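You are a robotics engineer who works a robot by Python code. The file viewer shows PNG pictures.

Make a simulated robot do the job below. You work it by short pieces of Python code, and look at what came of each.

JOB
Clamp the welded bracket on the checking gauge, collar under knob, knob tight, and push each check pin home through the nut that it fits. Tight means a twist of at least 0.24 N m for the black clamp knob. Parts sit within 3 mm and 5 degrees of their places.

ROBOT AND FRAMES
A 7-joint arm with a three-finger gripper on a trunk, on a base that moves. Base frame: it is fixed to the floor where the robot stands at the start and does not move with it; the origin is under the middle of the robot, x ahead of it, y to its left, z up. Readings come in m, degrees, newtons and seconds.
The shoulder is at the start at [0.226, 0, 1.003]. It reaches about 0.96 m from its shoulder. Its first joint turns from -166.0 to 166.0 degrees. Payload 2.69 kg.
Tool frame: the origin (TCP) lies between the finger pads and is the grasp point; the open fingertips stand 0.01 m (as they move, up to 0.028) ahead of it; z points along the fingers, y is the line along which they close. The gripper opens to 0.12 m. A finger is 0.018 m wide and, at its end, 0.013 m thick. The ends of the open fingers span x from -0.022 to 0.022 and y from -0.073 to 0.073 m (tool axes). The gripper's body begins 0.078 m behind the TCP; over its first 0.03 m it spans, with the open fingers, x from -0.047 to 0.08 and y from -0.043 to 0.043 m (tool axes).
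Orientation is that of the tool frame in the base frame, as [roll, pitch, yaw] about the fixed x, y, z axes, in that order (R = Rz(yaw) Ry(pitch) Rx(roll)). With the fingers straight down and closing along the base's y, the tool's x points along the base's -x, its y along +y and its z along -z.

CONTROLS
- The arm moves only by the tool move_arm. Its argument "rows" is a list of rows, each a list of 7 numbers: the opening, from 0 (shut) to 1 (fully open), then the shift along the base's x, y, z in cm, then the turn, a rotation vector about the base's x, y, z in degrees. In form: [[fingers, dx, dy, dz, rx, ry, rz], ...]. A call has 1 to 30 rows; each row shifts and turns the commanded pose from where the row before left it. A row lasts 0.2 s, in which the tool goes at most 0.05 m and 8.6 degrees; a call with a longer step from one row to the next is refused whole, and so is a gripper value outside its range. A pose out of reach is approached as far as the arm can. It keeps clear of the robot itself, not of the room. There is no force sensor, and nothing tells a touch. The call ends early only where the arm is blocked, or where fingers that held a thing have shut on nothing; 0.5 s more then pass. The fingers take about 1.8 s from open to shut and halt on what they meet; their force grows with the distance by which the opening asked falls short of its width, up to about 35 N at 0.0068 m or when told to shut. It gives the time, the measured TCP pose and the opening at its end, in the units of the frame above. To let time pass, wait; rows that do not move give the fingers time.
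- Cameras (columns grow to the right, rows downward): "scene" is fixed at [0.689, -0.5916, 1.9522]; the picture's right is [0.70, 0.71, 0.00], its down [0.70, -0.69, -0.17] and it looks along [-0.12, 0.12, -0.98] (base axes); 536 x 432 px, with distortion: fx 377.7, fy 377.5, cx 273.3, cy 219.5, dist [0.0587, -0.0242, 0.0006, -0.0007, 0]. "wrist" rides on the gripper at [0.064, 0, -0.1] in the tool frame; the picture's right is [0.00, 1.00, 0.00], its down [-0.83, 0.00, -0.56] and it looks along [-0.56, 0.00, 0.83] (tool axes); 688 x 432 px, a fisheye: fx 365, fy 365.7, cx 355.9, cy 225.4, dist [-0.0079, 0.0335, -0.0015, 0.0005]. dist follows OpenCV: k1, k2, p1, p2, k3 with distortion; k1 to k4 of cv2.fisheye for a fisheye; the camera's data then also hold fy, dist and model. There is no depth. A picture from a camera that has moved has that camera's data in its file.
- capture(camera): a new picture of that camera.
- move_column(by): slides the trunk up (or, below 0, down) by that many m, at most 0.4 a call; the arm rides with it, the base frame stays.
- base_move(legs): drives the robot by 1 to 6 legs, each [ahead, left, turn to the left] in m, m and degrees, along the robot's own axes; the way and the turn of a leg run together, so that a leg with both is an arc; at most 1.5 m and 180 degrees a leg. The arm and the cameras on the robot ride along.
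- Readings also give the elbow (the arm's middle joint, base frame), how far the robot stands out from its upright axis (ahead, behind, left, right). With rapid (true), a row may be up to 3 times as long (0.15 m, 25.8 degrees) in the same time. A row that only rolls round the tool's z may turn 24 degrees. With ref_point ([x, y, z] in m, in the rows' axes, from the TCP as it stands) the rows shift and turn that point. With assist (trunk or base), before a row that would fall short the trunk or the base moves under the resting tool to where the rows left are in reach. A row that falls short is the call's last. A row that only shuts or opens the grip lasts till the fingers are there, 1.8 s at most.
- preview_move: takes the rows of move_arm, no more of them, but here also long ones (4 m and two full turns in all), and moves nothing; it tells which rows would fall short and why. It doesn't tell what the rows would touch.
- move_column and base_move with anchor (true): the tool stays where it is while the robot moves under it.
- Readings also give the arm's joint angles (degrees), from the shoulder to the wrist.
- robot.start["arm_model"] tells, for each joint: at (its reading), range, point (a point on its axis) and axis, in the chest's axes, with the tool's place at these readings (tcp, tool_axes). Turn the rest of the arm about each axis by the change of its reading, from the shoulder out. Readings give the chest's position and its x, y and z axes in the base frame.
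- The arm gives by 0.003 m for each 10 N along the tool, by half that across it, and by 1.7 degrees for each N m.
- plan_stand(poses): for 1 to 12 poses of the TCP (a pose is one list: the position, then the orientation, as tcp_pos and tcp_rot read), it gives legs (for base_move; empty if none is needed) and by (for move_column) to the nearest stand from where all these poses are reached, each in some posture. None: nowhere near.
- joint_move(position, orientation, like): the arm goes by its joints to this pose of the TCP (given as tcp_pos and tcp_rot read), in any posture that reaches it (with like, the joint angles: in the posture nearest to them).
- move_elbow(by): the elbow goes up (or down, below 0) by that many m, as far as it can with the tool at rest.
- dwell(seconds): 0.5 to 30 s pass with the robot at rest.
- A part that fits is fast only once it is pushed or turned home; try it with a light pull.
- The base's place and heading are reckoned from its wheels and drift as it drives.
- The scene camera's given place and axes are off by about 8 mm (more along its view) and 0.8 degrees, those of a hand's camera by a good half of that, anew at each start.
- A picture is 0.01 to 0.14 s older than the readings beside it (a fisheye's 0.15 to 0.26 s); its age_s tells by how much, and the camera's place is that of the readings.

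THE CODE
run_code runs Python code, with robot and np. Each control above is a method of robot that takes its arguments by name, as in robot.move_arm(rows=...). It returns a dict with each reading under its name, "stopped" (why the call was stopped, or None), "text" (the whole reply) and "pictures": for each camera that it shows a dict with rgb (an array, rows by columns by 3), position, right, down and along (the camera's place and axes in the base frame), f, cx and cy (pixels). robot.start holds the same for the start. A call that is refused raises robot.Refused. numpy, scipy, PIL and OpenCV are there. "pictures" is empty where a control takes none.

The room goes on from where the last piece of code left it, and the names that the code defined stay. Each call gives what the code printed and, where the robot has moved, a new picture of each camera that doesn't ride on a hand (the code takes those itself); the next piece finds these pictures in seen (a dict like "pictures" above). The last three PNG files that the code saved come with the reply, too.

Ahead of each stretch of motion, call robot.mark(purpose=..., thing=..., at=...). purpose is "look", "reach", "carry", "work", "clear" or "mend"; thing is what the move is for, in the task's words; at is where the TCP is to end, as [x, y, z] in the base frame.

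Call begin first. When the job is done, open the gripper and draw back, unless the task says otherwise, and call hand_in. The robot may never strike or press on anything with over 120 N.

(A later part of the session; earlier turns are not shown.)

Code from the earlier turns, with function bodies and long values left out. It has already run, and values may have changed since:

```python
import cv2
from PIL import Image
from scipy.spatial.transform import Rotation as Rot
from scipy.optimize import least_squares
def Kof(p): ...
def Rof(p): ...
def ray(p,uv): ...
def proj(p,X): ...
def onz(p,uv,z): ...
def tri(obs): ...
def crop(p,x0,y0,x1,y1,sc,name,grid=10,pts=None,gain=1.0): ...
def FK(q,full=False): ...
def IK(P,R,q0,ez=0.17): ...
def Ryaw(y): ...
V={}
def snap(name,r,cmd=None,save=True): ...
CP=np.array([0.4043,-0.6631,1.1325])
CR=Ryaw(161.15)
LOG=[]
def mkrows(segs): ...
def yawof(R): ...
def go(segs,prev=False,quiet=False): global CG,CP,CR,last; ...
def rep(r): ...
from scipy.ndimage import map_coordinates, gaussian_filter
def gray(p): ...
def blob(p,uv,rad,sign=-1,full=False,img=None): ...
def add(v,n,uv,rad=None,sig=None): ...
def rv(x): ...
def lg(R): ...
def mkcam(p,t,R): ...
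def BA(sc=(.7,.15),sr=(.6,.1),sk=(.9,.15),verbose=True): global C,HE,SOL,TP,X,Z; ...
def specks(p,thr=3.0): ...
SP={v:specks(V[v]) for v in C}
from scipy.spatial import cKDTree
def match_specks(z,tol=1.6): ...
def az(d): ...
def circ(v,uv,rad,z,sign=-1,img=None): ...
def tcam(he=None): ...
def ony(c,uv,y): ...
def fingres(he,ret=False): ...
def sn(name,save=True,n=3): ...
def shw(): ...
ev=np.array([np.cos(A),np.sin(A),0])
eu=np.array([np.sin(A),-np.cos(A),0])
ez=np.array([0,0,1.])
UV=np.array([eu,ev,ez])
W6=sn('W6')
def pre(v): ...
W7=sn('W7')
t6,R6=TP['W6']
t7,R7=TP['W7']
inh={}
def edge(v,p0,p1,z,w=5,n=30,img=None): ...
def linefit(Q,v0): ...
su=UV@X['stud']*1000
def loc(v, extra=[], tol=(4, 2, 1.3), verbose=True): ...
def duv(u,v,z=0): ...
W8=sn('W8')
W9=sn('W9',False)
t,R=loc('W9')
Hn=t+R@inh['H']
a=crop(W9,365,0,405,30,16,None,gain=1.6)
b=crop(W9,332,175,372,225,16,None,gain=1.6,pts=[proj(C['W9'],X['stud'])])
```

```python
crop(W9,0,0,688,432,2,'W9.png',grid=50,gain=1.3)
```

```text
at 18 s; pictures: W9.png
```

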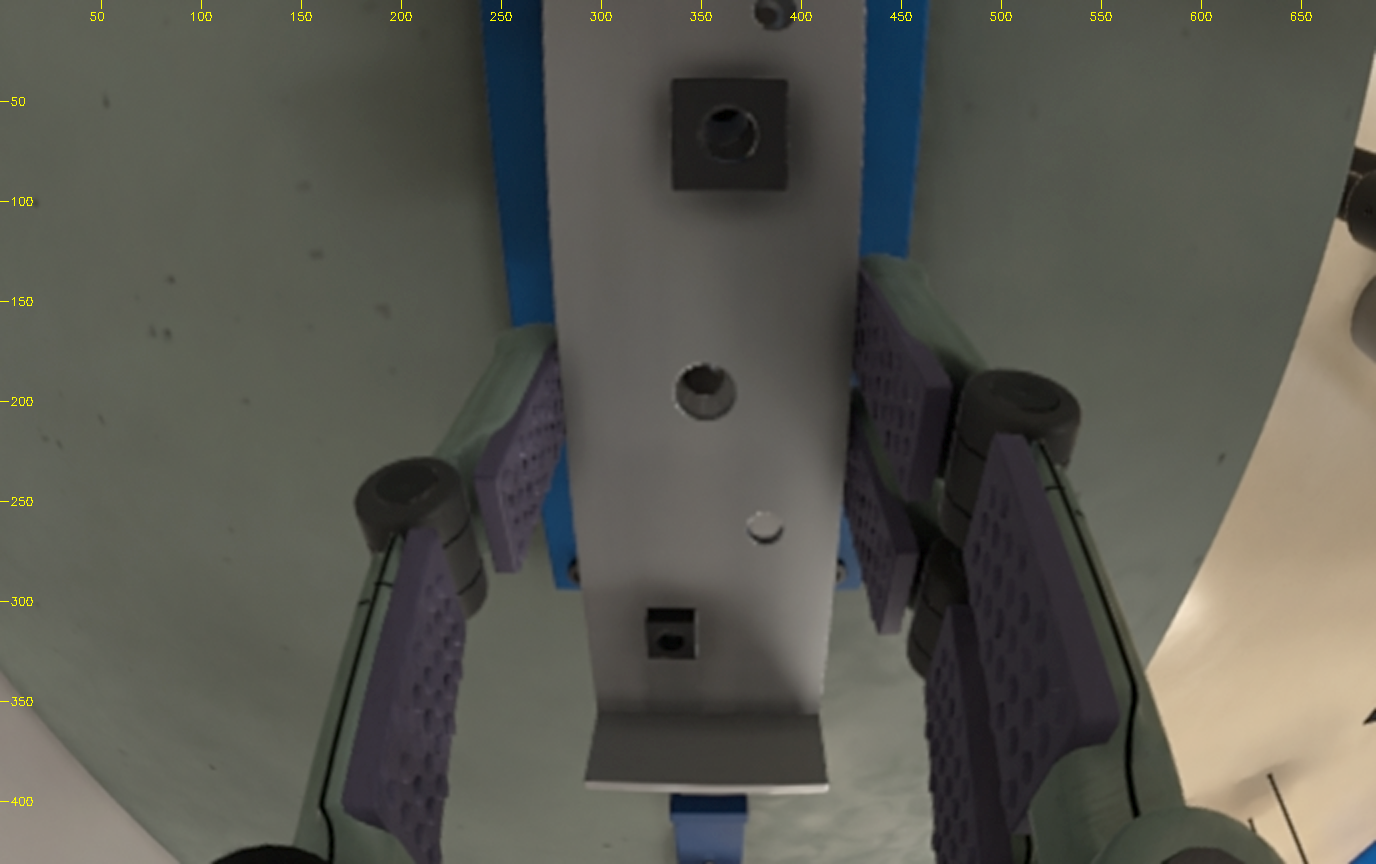

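```python
def sn(name,save=True,n=3,dw=True):
    global last
    if dw:
        last=robot.dwell(seconds=0.5);rep(last)
    p=snap(name,last,(CP.copy(),CR.copy()),False)
    ims=[p['rgb']]+[robot.capture(camera='wrist')['pictures']['wrist']['rgb'] for i in range(n-1)]
    p['rgb']=np.round(np.mean(ims,0)).astype(np.uint8)
    if save: crop(p,0,0,688,432,2,name+'.png',grid=50,gain=1.3)
    return p
W10=sn('W10',False);t,R=loc('W10')
a=crop(W6,260,0,440,432,3,None,grid=20,gain=1.5);b=crop(W10,260,0,440,432,3,None,grid=20,gain=1.5,pts=[proj(C['W10'],X['stud'])]);Image.fromarray(np.hstack([a,b])).save('a.png')
a=crop(W6,285,280,425,400,6,None,gain=1.5);b=crop(W10,285,280,425,400,6,None,gain=1.5);Image.fromarray(np.hstack([a,b])).save('b.png')
```

```text
t 18.8 stopped None tcp [0.59, -0.488, 0.9453] [-179.9, 0.1, -109.1] grip 0.0495 q [-94.9, 110.1, 68.7, 126.9, 61.3, 93.8, 53.6] chest z 1.0025
   meas-cmd mm [0.4 2.3 2. ] deg [ 0.06 -0.13  0.4 ]
W10 cam in tool [ 0.0654 -0.0003 -0.0982] rot [-26.4001 -26.4168  87.0415]
W10 n 15 rms 0.26 true-cmd uvz [ 0.06 -0.73  1.06] rot uvz [ 0.1  -0.07  0.2 ] sd [0.16 0.14 0.15 0.06 0.05 0.03] extra []
at 19 s; pictures: scene, a.png, b.png
```

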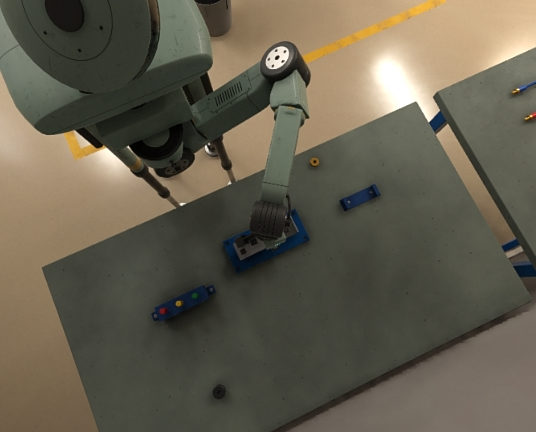

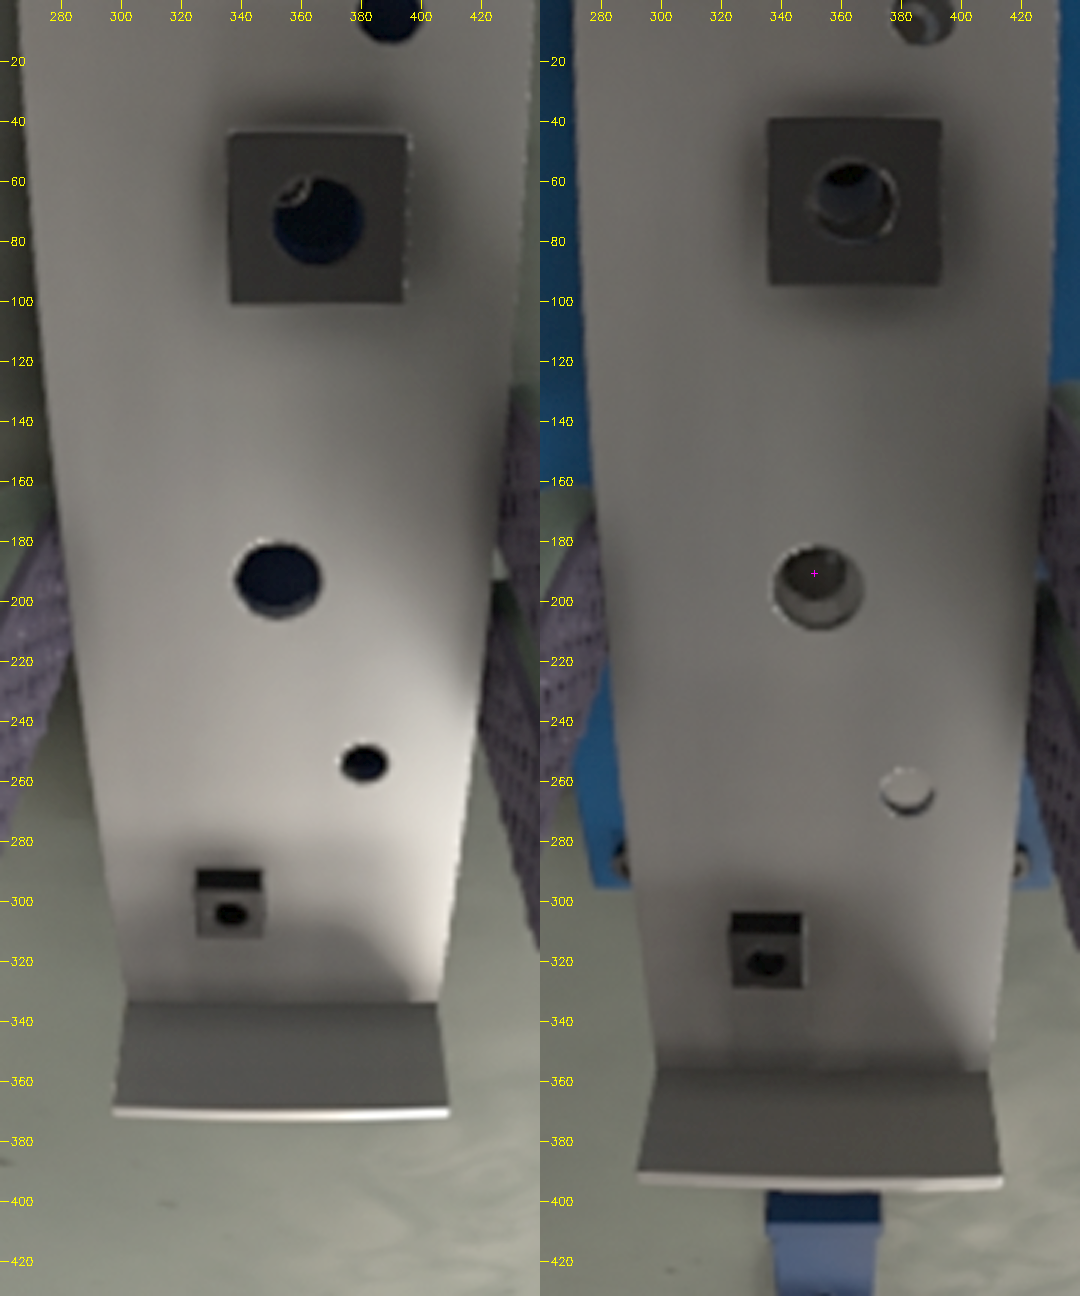

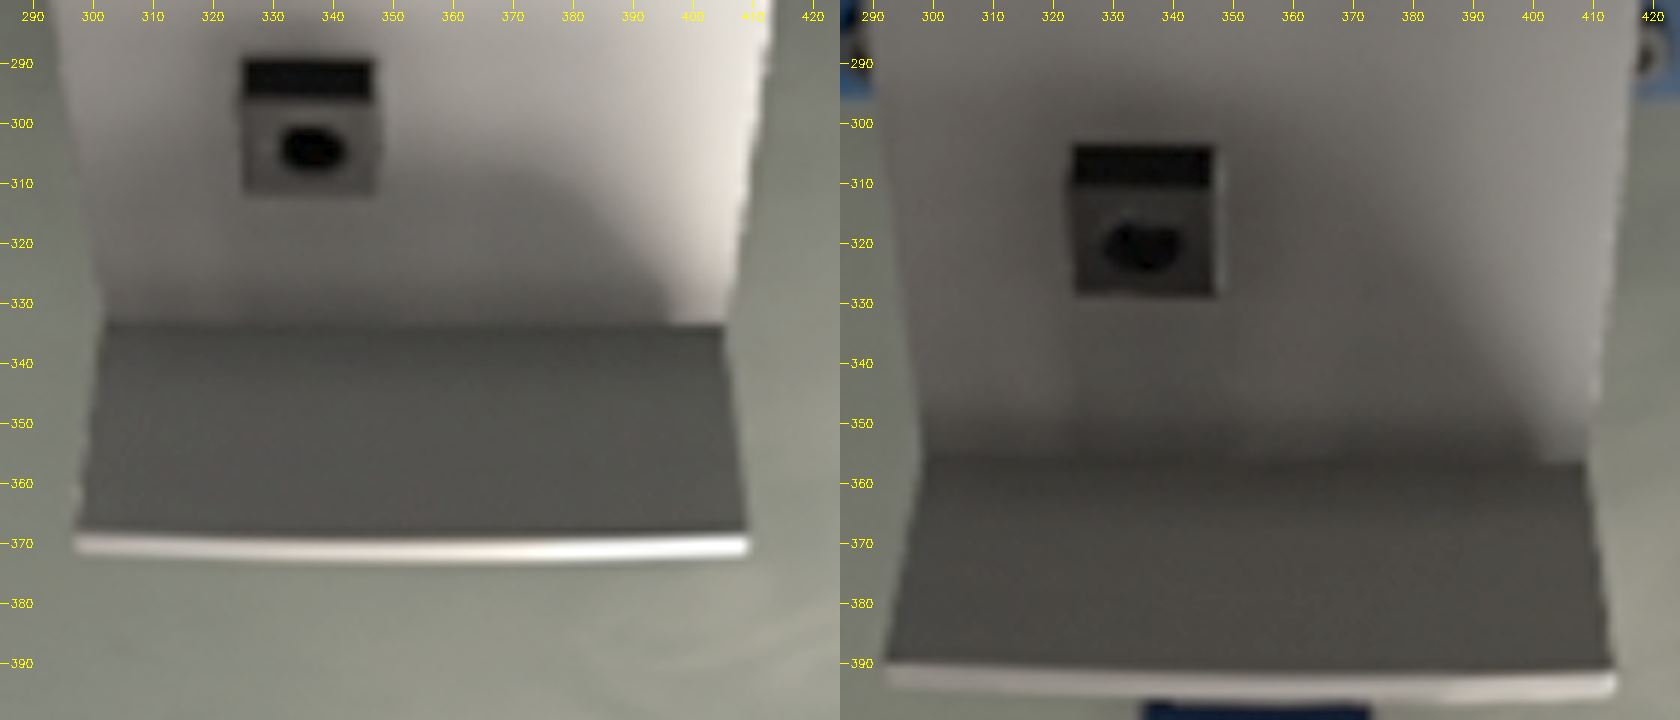

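```python
c6=C['W6'];zb=Z['brtop']
def onplane(c,uv,n,d0):
    d=ray(c,uv);o=c['position'];return o+d*(d0-o@n)/(d@n)
fb=[onz(c6,u,zb) for u in [(302,333.2),(405.3,333.5)]]
M=[onz(c6,(352.5,193.1),zb),onz(c6,(381.2,254.2),zb),onz(c6,(389.7,3.5),zb)]+[onz(c6,u,zb+.0075) for u in [(335.3,44),(395.3,44.3),(394.3,100.8),(336.3,100.8)]]+[onz(c6,u,zb) for u in [(324.8,289.2),(347,289.2)]]+fb+[onplane(c6,u,ev,f_@ev) for u,f_ in zip([(297,368.3),(409.3,368.7)],fb)]
M=np.array(M);M=M-M[0];print((M@UV.T*1000).round(1))
def pnp(v,uv,M,t0):
    m=[i for i in range(len(uv)) if uv[i] is not None];u=np.array([uv[i] for i in m])
    f=lambda x:(proj(C[v],t0+x[:3]/1000+M[m]@rv(np.radians(x[3:])).T)-u).ravel()
    o=least_squares(f,np.zeros(6),loss='soft_l1',f_scale=.4);print('res',o.fun.round(1));print('off uvz',UV@o.x[:3],'rot uvz',UV@o.x[3:]);return t0+o.x[:3]/1000,rv(np.radians(o.x[3:]))
uv10=[(352.7,195.5),(382.3,263.3),(387.3,4.5),(335.5,39.3),(393.7,39.3),(393.3,94.5),(336,94.2),(323.2,303.5),(347,303.7),(298.3,355.3),(409,356.4),(292,390),(413.7,391.3)]
tb,Rb=pnp('W10',uv10,M,X['stud'])
print('H in tool',R.T@(tb-t))
```

```text
[[  0.    0.    0. ]
 [-11.2  27.4   0. ]
 [-11.1 -64.2   0. ]
 [  4.6 -52.2   7.5]
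 [-12.2 -52.3   7.5]
 [-12.5 -35.4   7.5]
 [  4.6 -35.3   7.5]
 [ 12.1  46.6   0. ]
 [  2.6  46.5   0. ]
 [ 25.1  76.9   0. ]
 [-25.3  76.9   0. ]
 [ 25.2  76.9  20.9]
 [-25.2  76.9  20.9]]
res [-0.2 -0.1  0.2  0.6  0.1  0.1  0.3 -0.4 -0.7 -0.3 -0.2 -0.1  0.4  0.2
  0.1  0.5 -0.3  0.4  0.5 -0.  -0.1 -0.1 -0.1 -0.3 -0.1 -0.3]
off uvz [-0.6405 -1.7959  6.8492] rot uvz [9.0885 0.5568 0.119 ]
H in tool [0.0015 0.     0.0162]
at 19 s; pictures: none, as the robot has not moved
```

```python
dR=rv(np.radians(-9.05*eu-0.35*ev-0.1*ez))
Ht=X['stud']+np.array([0,0,.0055])
tn=Ht+dR@(t-tb)
r=go([(CP+(tn-t),dR@CR,0,3,'io')])
W11=sn('W11',False);t,R=loc('W11')
print('shift in hand',cv2.phaseCorrelate(gray(W10)[290:400,300:410],gray(W11)[290:400,300:410]))
t10,R10=TP['W10'];Hh=R10.T@(tb-t10);Rh=R10.T@Rb
print('H err',UV@(t+R@Hh-X['stud'])*1000,'rot',UV@np.degrees(lg(R@Rh)))
a=crop(W11,365,0,405,30,16,None,gain=1.6);b=crop(W11,332,175,372,225,16,None,gain=1.6,pts=[proj(C['W11'],X['stud'])]);Image.fromarray(np.vstack([a,b])).save('a.png')
crop(W11,0,0,688,432,2,'b.png',grid=50,gain=1.3);
```

```text
t 19.7 stopped None tcp [0.5915, -0.4857, 0.9429] [-179.6, -8.9, -109.3] grip 0.0495 q [-96.7, 104.8, 68.8, 124.0, 58.2, 93.5, 57.9] chest z 1.0025
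   meas-cmd mm [-0.1  0.7  1.4] deg [ 0.13 -0.09  0.33]
t 20.2 stopped None tcp [0.5913, -0.4859, 0.9429] [-179.7, -8.9, -109.3] grip 0.0495 q [-96.7, 104.9, 68.8, 124.0, 58.3, 93.5, 57.8] chest z 1.0025
   meas-cmd mm [-0.3  0.5  1.4] deg [0.16 0.01 0.32]
W11 cam in tool [ 0.0645 -0.0008 -0.0984] rot [-26.6115 -26.4811  86.8238]
W11 n 17 rms 0.28 true-cmd uvz [ 0.44 -0.66  0.55] rot uvz [0.2  0.03 0.22] sd [0.15 0.15 0.16 0.07 0.05 0.03] extra []
shift in hand ((0.012223539141359652, -0.06939973462054638), 0.7634124630709204)
H err [0.3592 0.1004 4.9759] rot [0.1458 0.2793 0.0097]
at 20 s; pictures: scene, a.png, b.png
```

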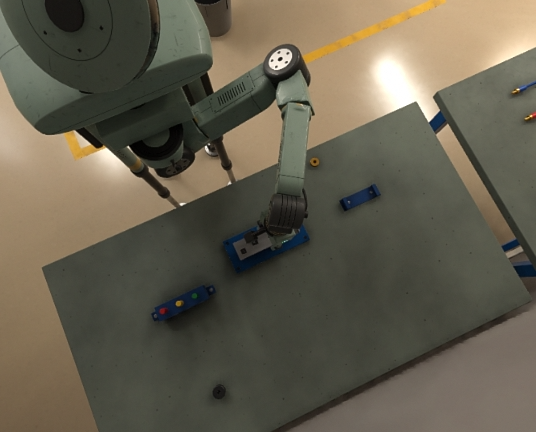

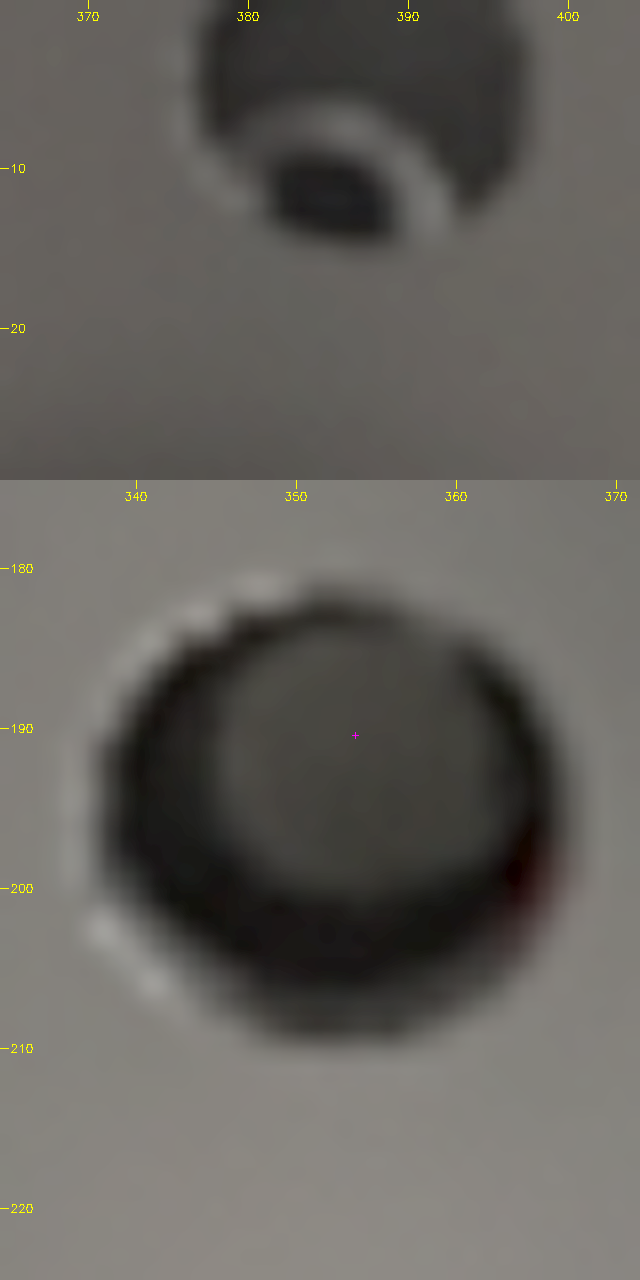

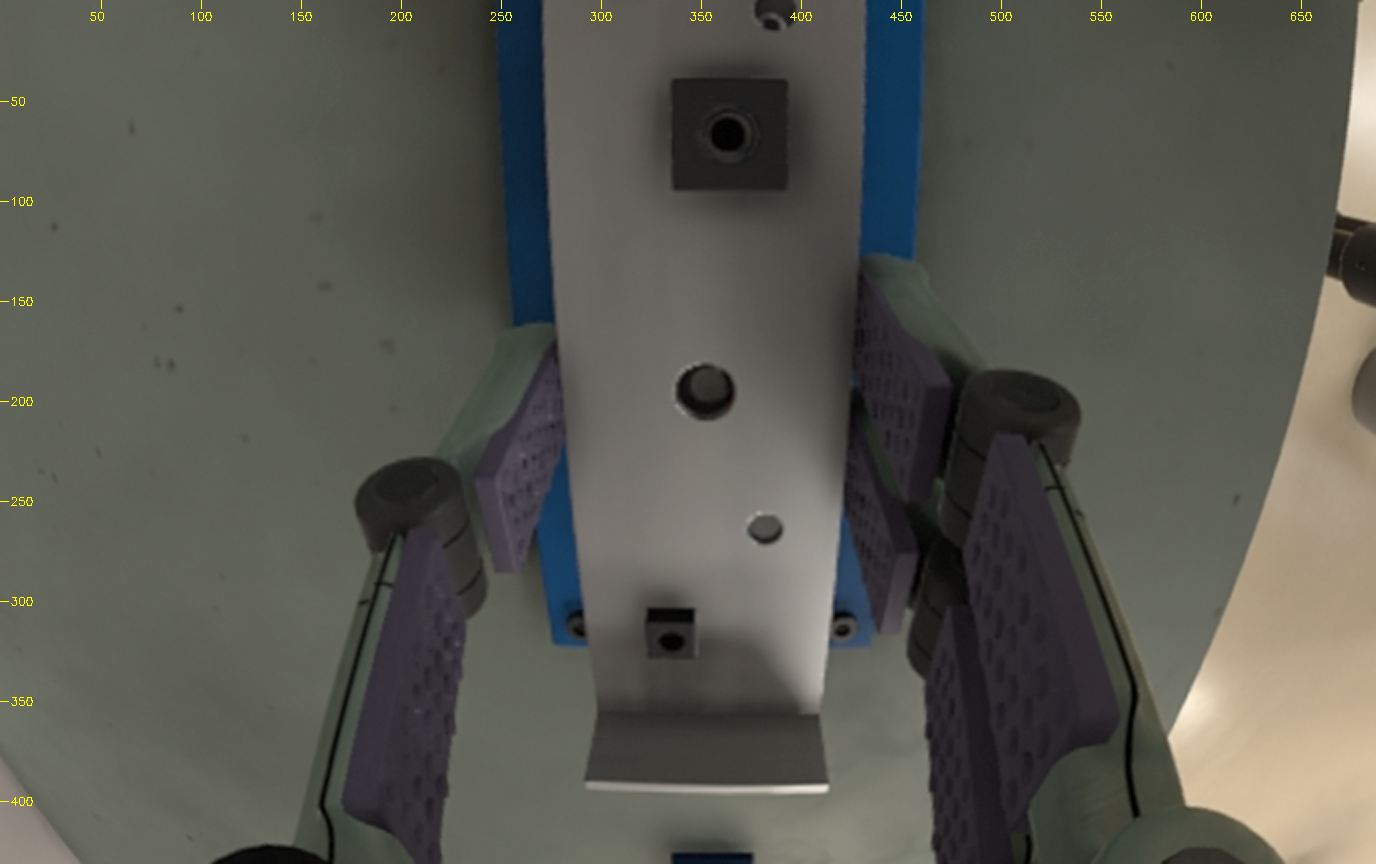

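```python
robot.mark(purpose='carry',thing='welded bracket',at=list(CP+duv(-.3,0.1,-24)))
r=go([(CP+duv(-.3,0.15,-7),None,0,3)])
if r['tcp_pos'][2]-CP[2]<.003:
    r=go([(CP+duv(0,0,-11),None,0,4)])
W12=sn('W12',True);t,R=loc('W12')
print('shift in hand',cv2.phaseCorrelate(gray(W10)[290:400,300:410],gray(W12)[290:400,300:410]))
print('H err',UV@(t+R@Hh-X['stud'])*1000,'rot',UV@np.degrees(lg(R@Rh)))
```

```text
t 21.3 stopped None tcp [0.592, -0.4847, 0.935] [-179.7, -8.9, -109.3] grip 0.0495 q [-96.8, 104.4, 69.5, 124.6, 59.0, 93.0, 57.8] chest z 1.0025
   meas-cmd mm [0.7 1.5 0.5] deg [0.16 0.01 0.32]
t 22.3 stopped None tcp [0.5909, -0.4854, 0.9234] [-179.7, -8.9, -109.3] grip 0.0495 q [-96.9, 103.5, 70.9, 125.6, 60.5, 92.1, 57.6] chest z 1.0025
   meas-cmd mm [-0.4  0.8 -0.1] deg [0.16 0.01 0.32]
t 22.8 stopped None tcp [0.5908, -0.4854, 0.9236] [-179.7, -8.9, -109.3] grip 0.0495 q [-96.9, 103.6, 70.9, 125.6, 60.5, 92.1, 57.6] chest z 1.0025
   meas-cmd mm [-0.5  0.8  0.1] deg [0.16 0.01 0.32]
W12 cam in tool [ 0.0657 -0.0021 -0.1   ] rot [-26.5321 -26.5824  87.0187]
W12 n 14 rms 0.36 true-cmd uvz [ 0.19 -0.8  -0.55] rot uvz [0.19 0.05 0.22] sd [0.14 0.13 0.14 0.07 0.05 0.03] extra []
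shift in hand ((0.0298847641702622, -0.11014177916122492), 0.7644776508649799)
H err [ -0.1916   0.1106 -14.1191] rot [0.1335 0.2924 0.0126]
at 23 s; pictures: scene, W12.png
```

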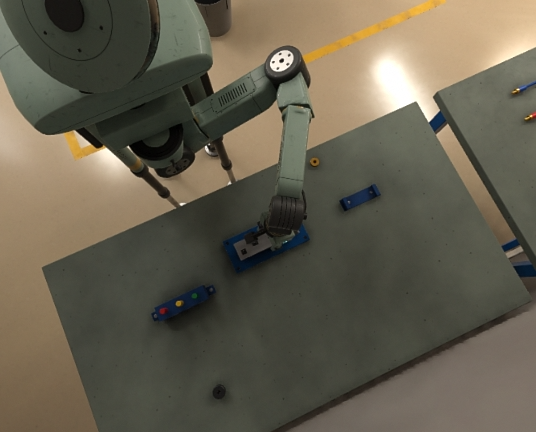

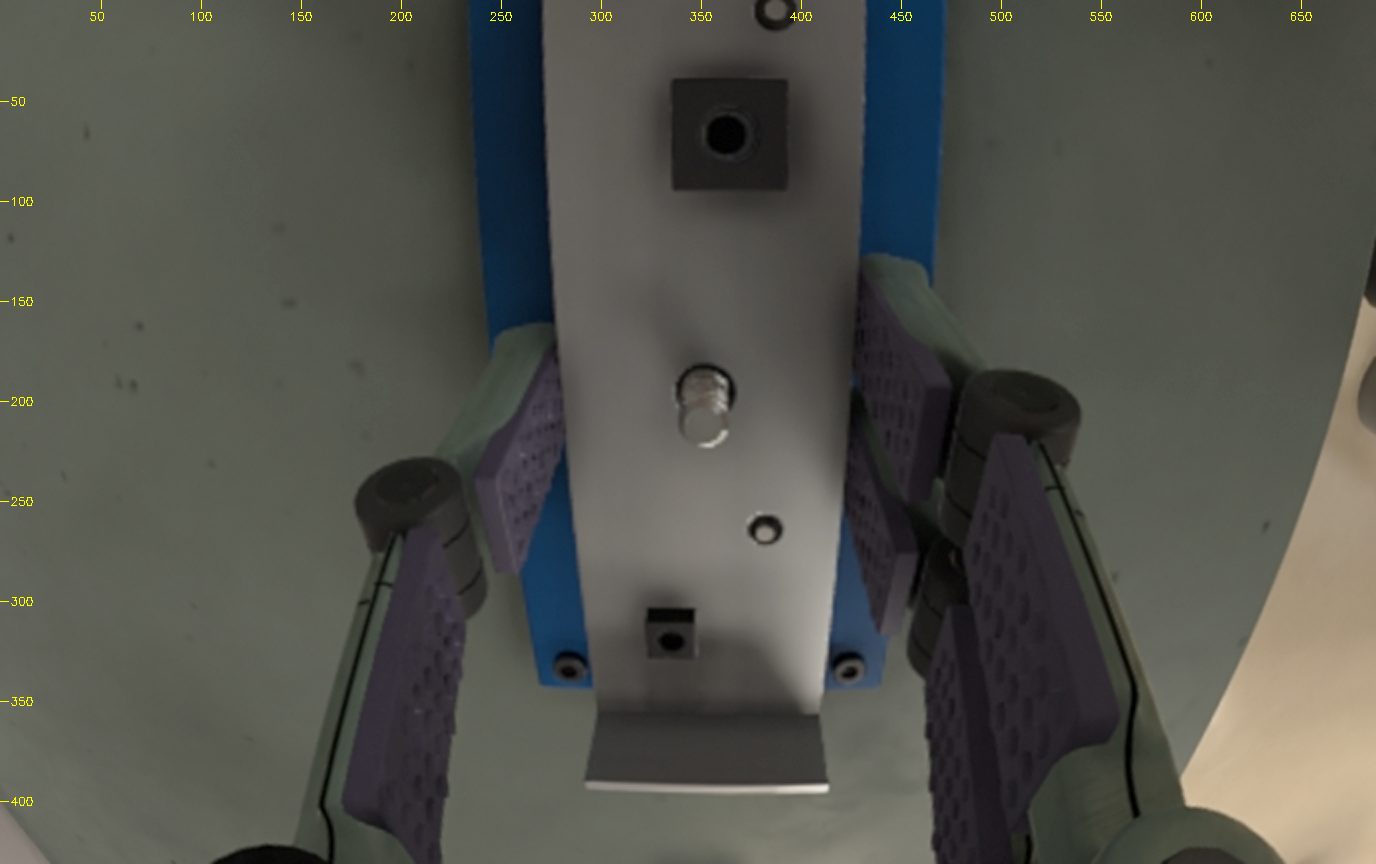

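```python
r=go([(CP+duv(0,0,-6),None,0,3)])
W13=sn('W13',True);t,R=loc('W13')
print('shift in hand',cv2.phaseCorrelate(gray(W10)[290:400,300:410],gray(W13)[290:400,300:410]))
print('H err',UV@(t+R@Hh-X['stud'])*1000,'rot',UV@np.degrees(lg(R@Rh)),'above gauge',(t+R@Hh)[2]-Z['gtop'])
```

```text
t 23.7 stopped None tcp [0.5909, -0.4858, 0.9201] [-179.6, -8.8, -109.4] grip 0.0495 q [-96.9, 103.2, 71.4, 125.9, 61.0, 91.7, 57.5] chest z 1.0026
   meas-cmd mm [-0.4  0.4  2.6] deg [ 0.22 -0.12  0.23]
t 24.2 stopped None tcp [0.5909, -0.4858, 0.9201] [-179.5, -8.8, -109.4] grip 0.0495 q [-96.9, 103.2, 71.4, 125.9, 61.0, 91.7, 57.5] chest z 1.0026
   meas-cmd mm [-0.4  0.4  2.6] deg [ 0.19 -0.21  0.25]
W13 cam in tool [ 0.064  -0.0002 -0.099 ] rot [-26.5627 -26.4067  86.8562]
W13 n 14 rms 0.29 true-cmd uvz [ 0.44 -1.07  1.29] rot uvz [ 0.16 -0.1   0.17] sd [0.15 0.14 0.15 0.08 0.05 0.03] extra []
shift in hand ((0.054969667982391, -0.25254662499964553), 0.7572070524245486)
H err [  0.0926  -0.1736 -18.2722] rot [ 0.1004  0.1454 -0.0367] above gauge 0.002342157136777989
at 24 s; pictures: scene, W13.png
```

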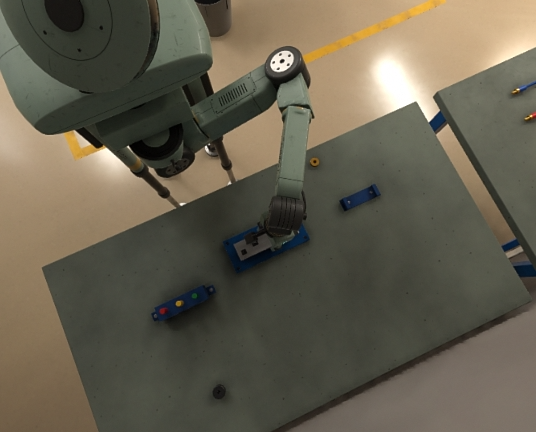

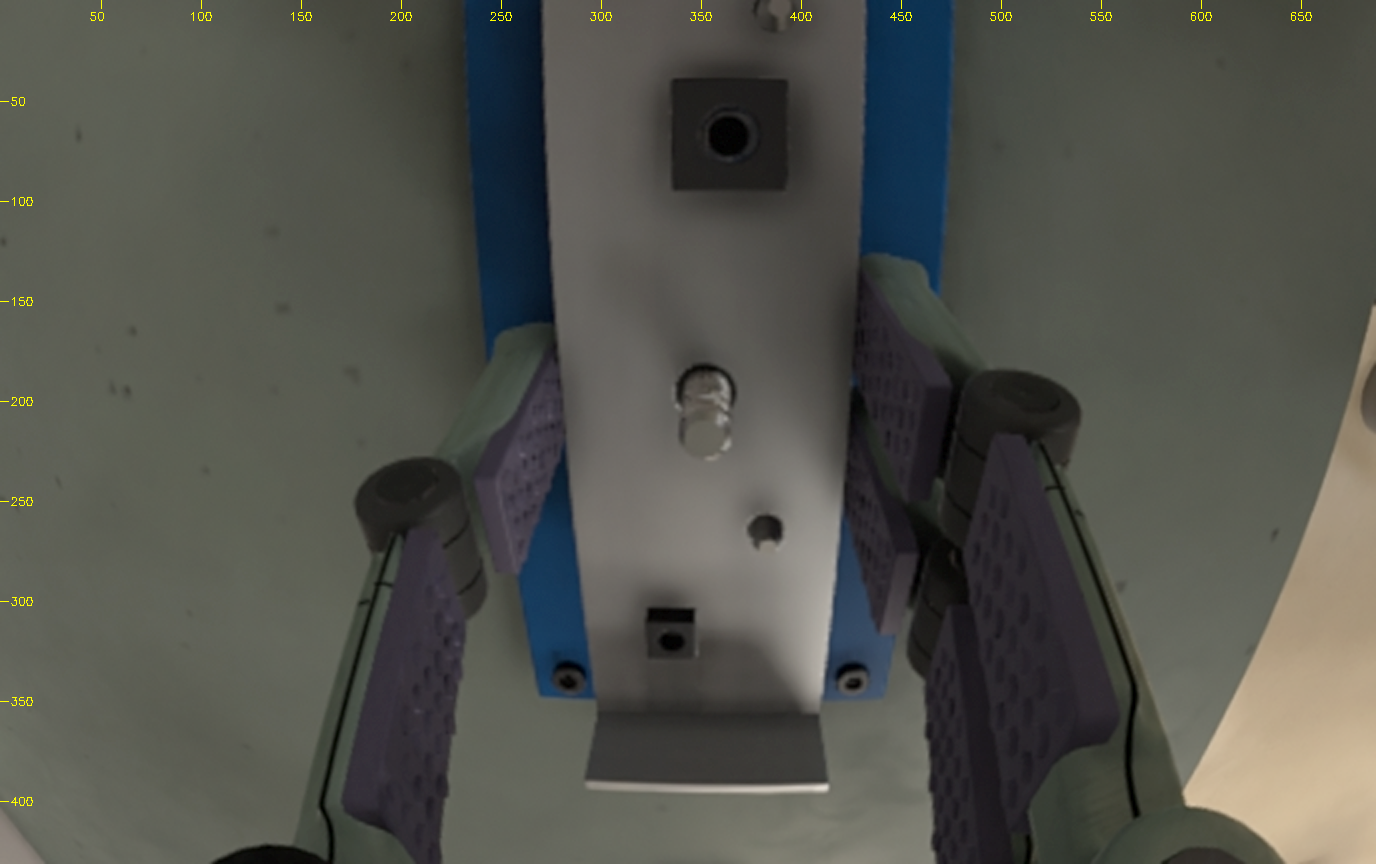

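```python
robot.mark(purpose='clear',thing='welded bracket',at=[0.591,-0.483,0.965])
r=go([(CP+duv(0,0,1.5),None,.45,1),(None,None,.53,1)])
robot.mark(purpose='reach',thing='collar',at=[0.5175,-0.2302,0.888])
r=go([([0.590,-0.483,0.965],rv(np.radians(3*eu))@CR,.53,3,'i'),([0.562,-0.40,0.975],250.5,.47,3),([0.5175,-0.232,0.915],250.5,.40,6,'o')])
W14=sn('W14',True);t,R=loc('W14')
```

```text
t 24.9 stopped None tcp [0.5909, -0.4859, 0.92] [-179.5, -8.8, -109.4] grip 0.0633 q [-96.9, 103.2, 71.4, 125.9, 61.0, 91.7, 57.5] chest z 1.0025
   meas-cmd mm [-0.4  0.3  1. ] deg [ 0.19 -0.21  0.25]
t 27.8 stopped None tcp [0.5243, -0.2581, 0.9253] [-179.8, -0.1, -109.5] grip 0.0507 q [-119.5, 86.8, 62.1, 120.8, 77.5, 115.2, 87.3] chest z 1.0025
   meas-cmd mm [  6.8 -26.1  10.3] deg [-0.16 -0.16  0.  ]
t 28.3 stopped None tcp [0.524, -0.258, 0.9252] [-179.9, 0.0, -109.5] grip 0.0507 q [-119.5, 86.9, 62.2, 120.9, 77.6, 115.2, 87.2] chest z 1.0026
   meas-cmd mm [  6.5 -26.   10.2] deg [-0.03 -0.09  0.  ]
W14 cam in tool [ 0.0648 -0.0022 -0.0994] rot [-26.3959 -26.404   86.8881]
W14 n 14 rms 0.69 true-cmd uvz [ 14.42 -21.9    9.75] rot uvz [ 0.   -0.09  0.04] sd [0.17 0.21 0.34 0.08 0.05 0.04] extra []
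at 28 s; pictures: scene, W14.png
```

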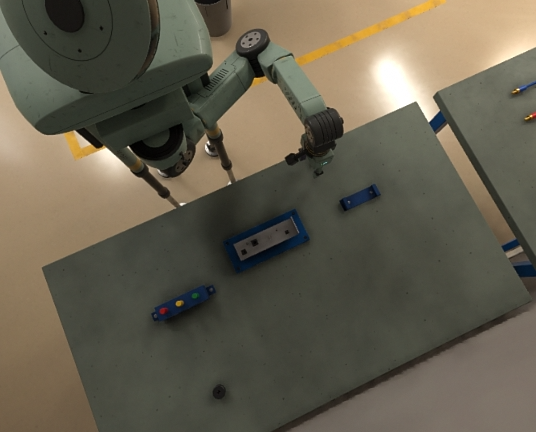

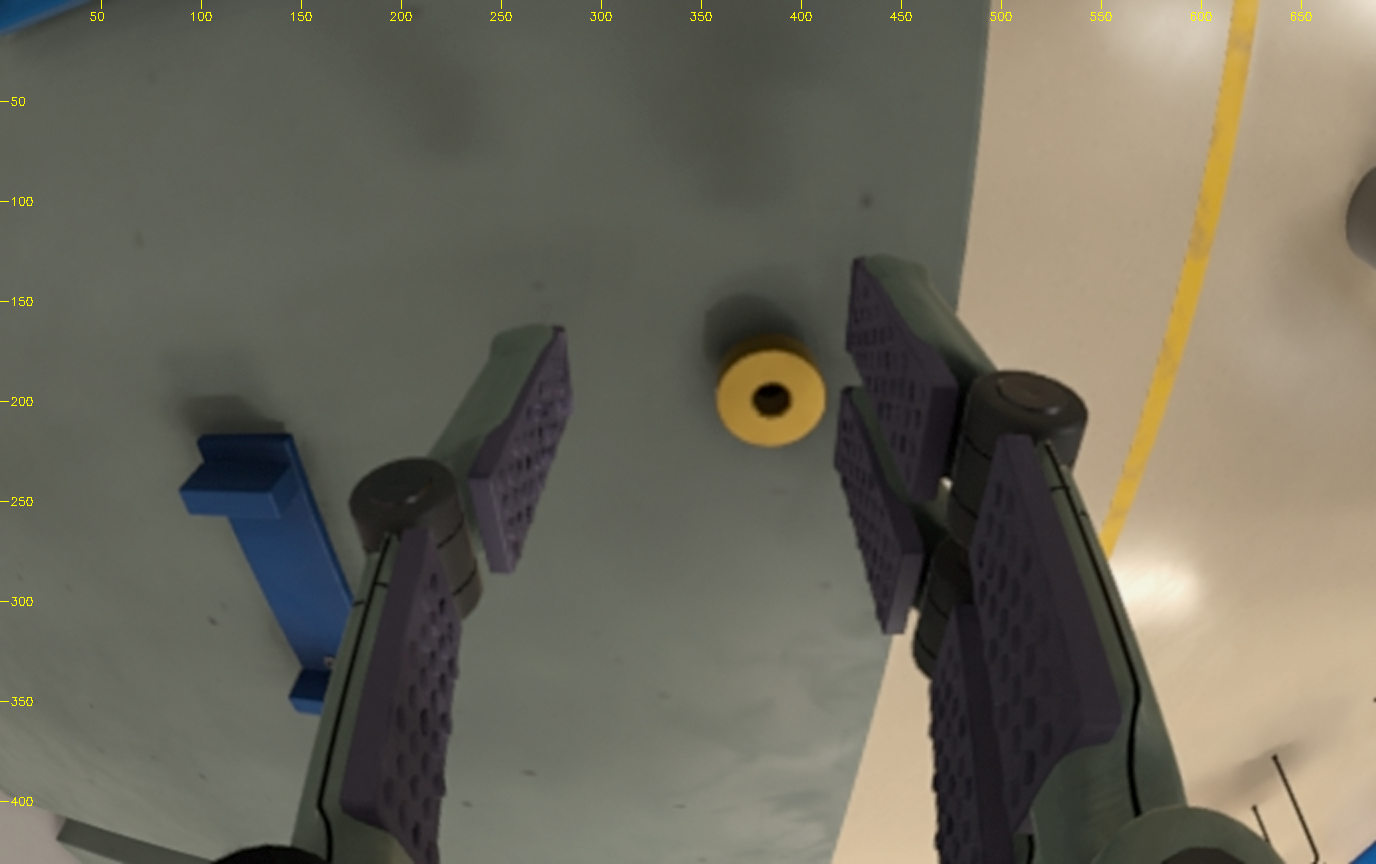

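```python
print(LOG[-2][2]['text']);print(LOG[-1][2]['text'])
print([ (l[2]['time'],l[2]['elbow'][2]) for l in LOG])
```

```text
time: 27.8
tcp_pos: [0.5243, -0.2581, 0.9253]
tcp_rot: [-179.8, -0.1, -109.5]
grip_width: 0.0507
joint angles: [-119.5, 86.8, 62.1, 120.8, 77.5, 115.2, 87.3]
elbow: [0.2149, -0.1671, 0.9979]
out of reach, approached as far as the arm can: row 11 (row 11: the arm would meet the robot's body; short by 0.012 m and 0.0 degrees)
joints allow a turn about the tool's z of: [80.0, 0.0]
trunk travel left (down, up): [-0.58, 0.034]
robot x, y, heading: [0.0336, -0.4522, -19.0]
stands out: [0.446, 0.306, 0.412, 0.306]
chest position: [0.1543, -0.4952, 1.0025]
chest axes: [[0.9466, -0.3223, -0.0002], [0.3223, 0.9466, 0.0001], [0.0002, -0.0001, 1.0]]
time: 28.3
tcp_pos: [0.524, -0.258, 0.9252]
tcp_rot: [-179.9, 0.0, -109.5]
grip_width: 0.0507
joint angles: [-119.5, 86.9, 62.2, 120.9, 77.6, 115.2, 87.2]
elbow: [0.2121, -0.167, 1.0006]
trunk travel left (down, up): [-0.58, 0.034]
robot x, y, heading: [0.0335, -0.4522, -19.0]
stands out: [0.445, 0.306, 0.411, 0.306]
chest position: [0.1541, -0.4951, 1.0026]
chest axes: [[0.9466, -0.3223, 0.0], [0.3223, 0.9466, 0.0], [0.0, 0.0, 1.0]]
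[(5.8, 1.1428), (7.2, 1.1478), (9.2, 1.1187), (10.9, 1.1017), (13.1, 1.0821), (16.2, 1.1451), (17.2, 1.1383), (18.3, 1.1401), (18.8, 1.1401), (19.7, 1.1067), (20.2, 1.1067), (21.3, 1.1056), (22.3, 1.0978), (22.8, 1.0978), (23.7, 1.0983), (24.2, 1.0946), (24.9, 1.0946), (27.8, 0.9979), (28.3, 1.0006)]
at 28 s; pictures: none, as the robot has not moved
```

```python
print(robot.preview_move(rows=[[.42,0,0,0,0,0,0]])['text'])
CPold=CP.copy();CP=np.array([0.5240,-0.2580,0.9247]);CG=.42;W14['cmd']=(CP.copy(),CR.copy());W14['contact']=True
t,R=loc('W14');print(t)
im=W14['rgb'].astype(float);yel=im[...,0]-im[...,2]
print(circ('W14',(385.5,199),9,X['col'][2]),X['col'])
go([([0.5175,-0.2302,0.888],250.5,.40,6,'o')],prev=True)
go([([0.5175,-0.2302,0.899],250.5,.40,3),([0.5175,-0.2302,0.888],250.5,.40,3)],prev=True)
go([([0.5125,-0.246,0.902],250.5,.40,3),([0.5175,-0.2302,0.888],250.5,.40,3)],prev=True)
crop(W14,345,155,425,235,12,'a.png',gain=1.5);
```

```text
every row is in reach
W14 n 14 rms 0.69 true-cmd uvz [-0.38  0.44  0.05] rot uvz [ 0.   -0.09  0.04] sd [0.17 0.21 0.34 0.08 0.05 0.04] extra []
[ 0.5238 -0.2575  0.9248]
(array([ 0.5172, -0.2306]), np.float64(9.53), np.float64(0.08)) [ 0.5172 -0.2306  0.8684]
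6 1.0320406943777034 0.0
would fall short: row 1, 2, 3, 4, 5, 6 (row 1: the arm would meet the robot's body; short by 0.01 m and 0.0 degrees; another posture of the arm reaches the last pose; with assist the robot looks for a place from which the rows are in reach)
6 1.2804426318009459 0.0
would fall short: row 1, 2, 3, 4, 6 (row 1: the arm would meet the robot's body; short by 0.013 m and 0.0 degrees; another posture of the arm reaches the last pose; with assist the robot looks for a place from which the rows are in reach)
6 0.9378106892592386 0.0
would fall short: row 1, 2, 3, 4, 6 (row 1: the arm would meet the robot's body; short by 0.009 m and 0.0 degrees; another posture of the arm reaches the last pose; with assist the robot looks for a place from which the rows are in reach)
at 28 s; pictures: scene, a.png
```

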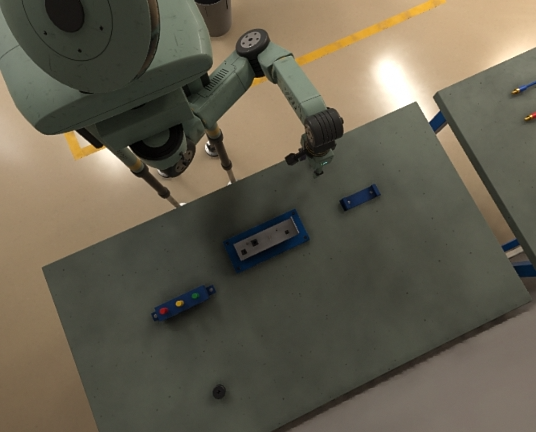

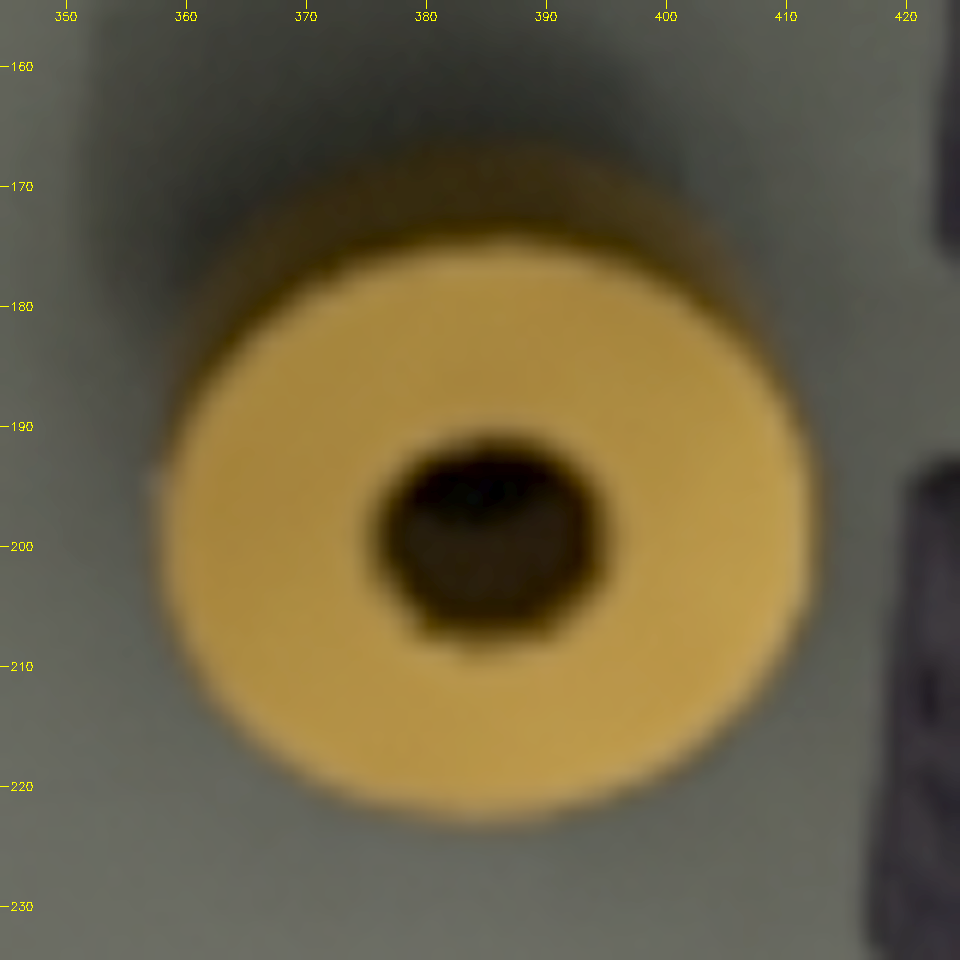

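```python
for h in [.032]:
    d=np.array([0,0,h])
    go([(CP-d,None,None,3),([0.5175,-0.2315,0.901]-d,250.5,.40,3),([0.5172,-0.2306,0.888]-d,250.5,.40,3),([0.5172,-0.2306,0.895]-d,250.5,.40,2),([0.55,-0.29,0.94]-d,250.5,.40,3),([0.59,-0.49,0.96]-d,250.5,.40,6)],prev=True)
    go([(CP-d,None,None,3),([0.5172,-0.2306,0.888]-d,250.5,.40,6)],prev=True)
go([([0.5240,-0.2580,0.905],250.5,.40,3),([0.5175,-0.2315,0.899],250.5,.40,4),([0.5172,-0.2306,0.888],250.5,.40,3)],prev=True)
```

```text
20 3.4156502553198673 0.0
would fall short: row 1, 2, 3, 4, 5, 6, 7, 8, 9 (row 1: the arm would meet the robot's body; short by 0.011 m and 0.0 degrees; another posture of the arm reaches the last pose; with assist the robot looks for a place from which the rows are in reach)
9 1.0666666666666678 0.0
would fall short: row 1, 2, 3, 4, 5, 6, 7, 8, 9 (row 1: the arm would meet the robot's body; short by 0.011 m and 0.0 degrees; another posture of the arm reaches the last pose; with assist the robot looks for a place from which the rows are in reach)
10 0.6984357522349499 0.0
would fall short: row 1, 2, 3, 4, 5, 6, 7, 8, 9 (row 1: the arm would meet the robot's body; short by 0.007 m and 0.0 degrees; another posture of the arm reaches the last pose; with assist the robot looks for a place from which the rows are in reach)
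at 28 s; pictures: scene
```

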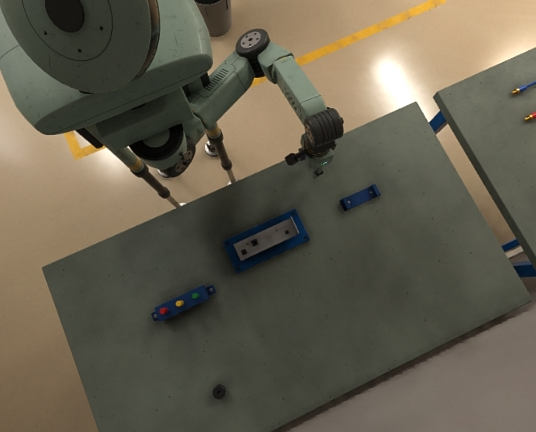

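```python
robot.mark(purpose='reach',thing='collar',at=[0.5172,-0.2306,0.888])
r=robot.base_move(legs=[[0,0,9]],anchor=True);print(r['text']);last=r
W15=sn('W15',True)
```

```text
time: 30.1
tcp_pos: [0.5244, -0.2584, 0.925]
tcp_rot: [179.8, -0.3, -109.3]
grip_width: 0.0507
joint angles: [-110.8, 88.8, 62.3, 125.9, 73.7, 113.0, 81.2]
elbow: [0.2236, -0.1318, 1.0121]
trunk travel left (down, up): [-0.58, 0.034]
robot x, y, heading: [0.0376, -0.4533, -10.2]
stands out: [0.496, 0.306, 0.413, 0.306]
chest position: [0.1593, -0.4761, 1.0028]
chest axes: [[0.9852, -0.1715, 0.0], [0.1715, 0.9852, -0.0001], [0.0, 0.0001, 1.0]]
t 30.6 stopped None tcp [0.5236, -0.2595, 0.9242] [179.8, -0.3, -109.3] grip 0.0507 q [-110.8, 88.8, 62.3, 125.9, 73.7, 113.0, 81.1] chest z 1.0029
   meas-cmd mm [-0.4 -1.5 -0.5] deg [-0.22  0.29  0.2 ]
W15 cam in tool [ 0.0637 -0.0023 -0.1   ] rot [-26.6494 -26.5391  86.8781]
at 31 s; pictures: scene, W15.png
```

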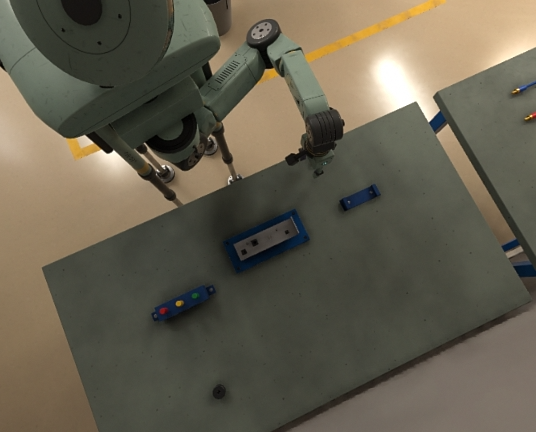

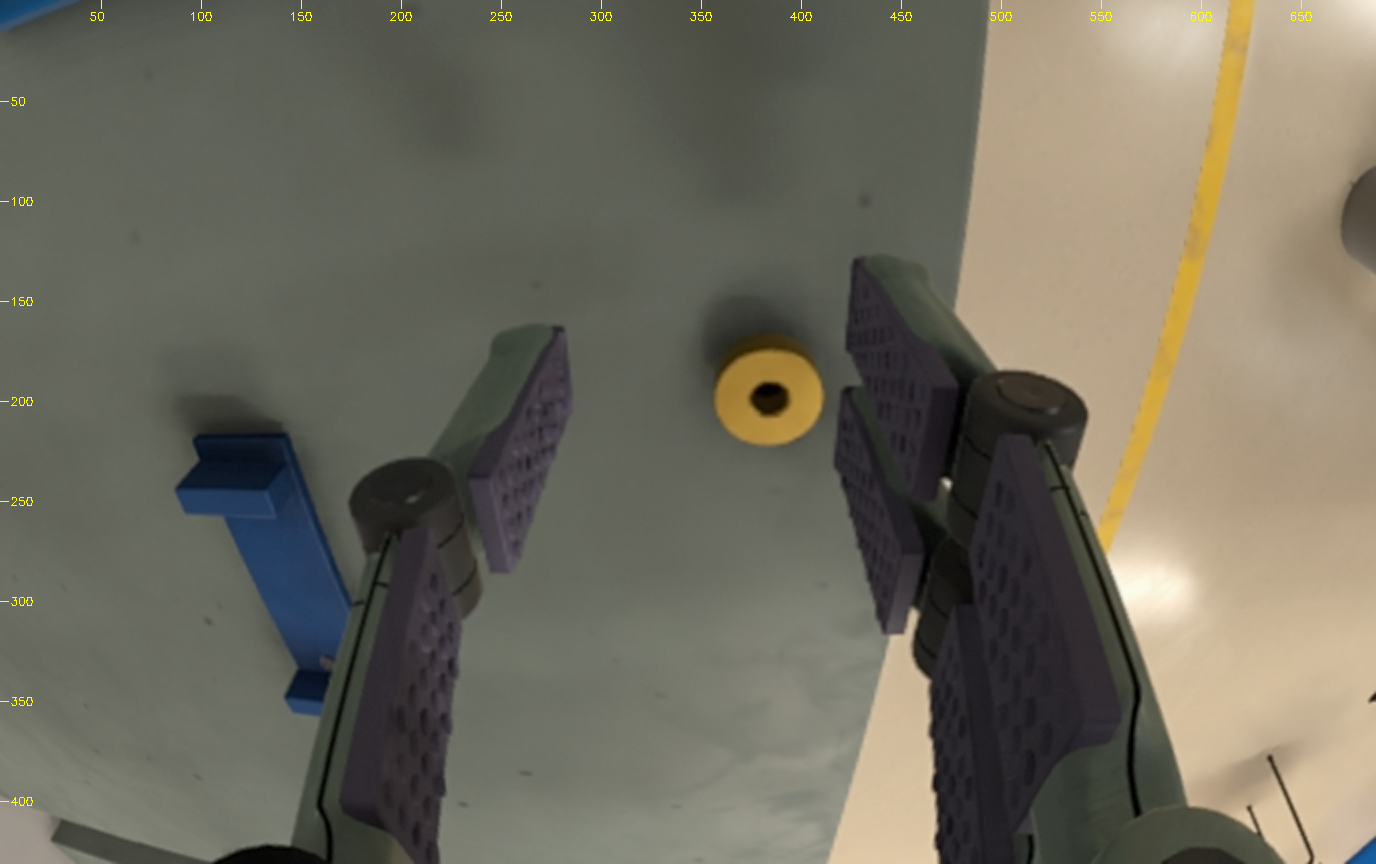

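```python
t,R=loc('W15',[('col',blob(W15,(384.5,199),9))])
print(t,circ('W15',(384.5,199),9,X['col'][2]))
im=W15['rgb'].astype(float);print(circ('W15',(384.5,199),25,X['col'][2],img=-np.where(np.hypot(*(np.mgrid[:432,:688]-np.array([199,384.5])[:,None,None]))<14,100,im[...,0]-im[...,2])))
off=t-CP
tg=np.r_[X['col'][:2],0.8885]-off;print(tg)
go([(tg+duv(0,-2,13),250.5,.40,3,'i'),(tg,250.5,.36,3,'o'),(tg+duv(0,0,15),None,None,2),([0.55,-0.31,0.95],250.5,None,3),([0.59,-0.49,0.96],250.5,None,6)],prev=True)
```

```text
W15 n 14 rms 0.7 true-cmd uvz [-0.5   0.85  0.14] rot uvz [-0.13  0.19  0.28] sd [0.12 0.2  0.35 0.09 0.05 0.04] extra [array([-0.1,  0.1])]
[ 0.5238 -0.257   0.9248] (array([ 0.5172, -0.2306]), np.float64(9.41), np.float64(0.13))
(array([ 0.5172, -0.2308]), np.float64(26.54), np.float64(0.11))
[ 0.5174 -0.2316  0.8884]
17 3.228704454193655 0.0
every row is in reach
at 31 s; pictures: scene
```

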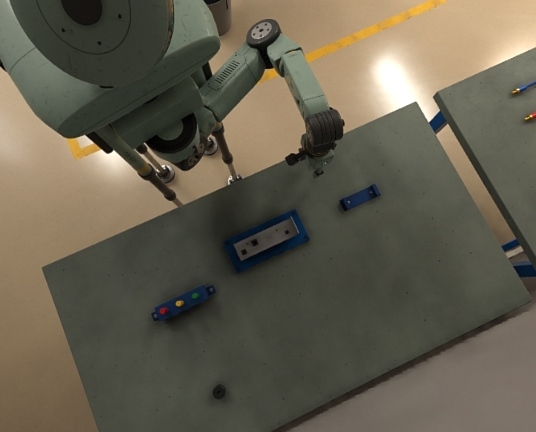

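```python
CR=rv(np.radians(-.12*eu+.17*ev+.15*ez))@CR
r=go([(tg+duv(0,-2,13),250.5,.40,3,'i'),(tg,250.5,.34,3,'o'),(None,None,0,1)])
W16=sn('W16',True,dw=False);t,R=loc('W16');print(t,R.T@(X['col']-t),proj(C['W16'],X['col']))
```

```text
t 33.1 stopped None tcp [0.519, -0.232, 0.8881] [179.7, -0.1, -109.4] grip 0.0 q [-118.7, 96.9, 73.0, 126.1, 74.2, 99.7, 89.7] chest z 1.0024
   meas-cmd mm [ 1.6 -0.4 -0.3] deg [0.01 0.32 0.1 ]
W16 cam in tool [ 0.0656  0.0007 -0.099 ] rot [-26.5602 -26.5465  86.769 ]
W16 n 5 rms 1.0 true-cmd uvz [-1.02  1.04 -0.4 ] rot uvz [-0.04  0.25  0.27] sd [0.65 0.36 0.62 0.12 0.08 0.06] extra []
[ 0.5168 -0.2303  0.888 ] [ 0.0002 -0.0006  0.0196] [350.7939 193.9399]
at 33 s; pictures: scene, W16.png
```

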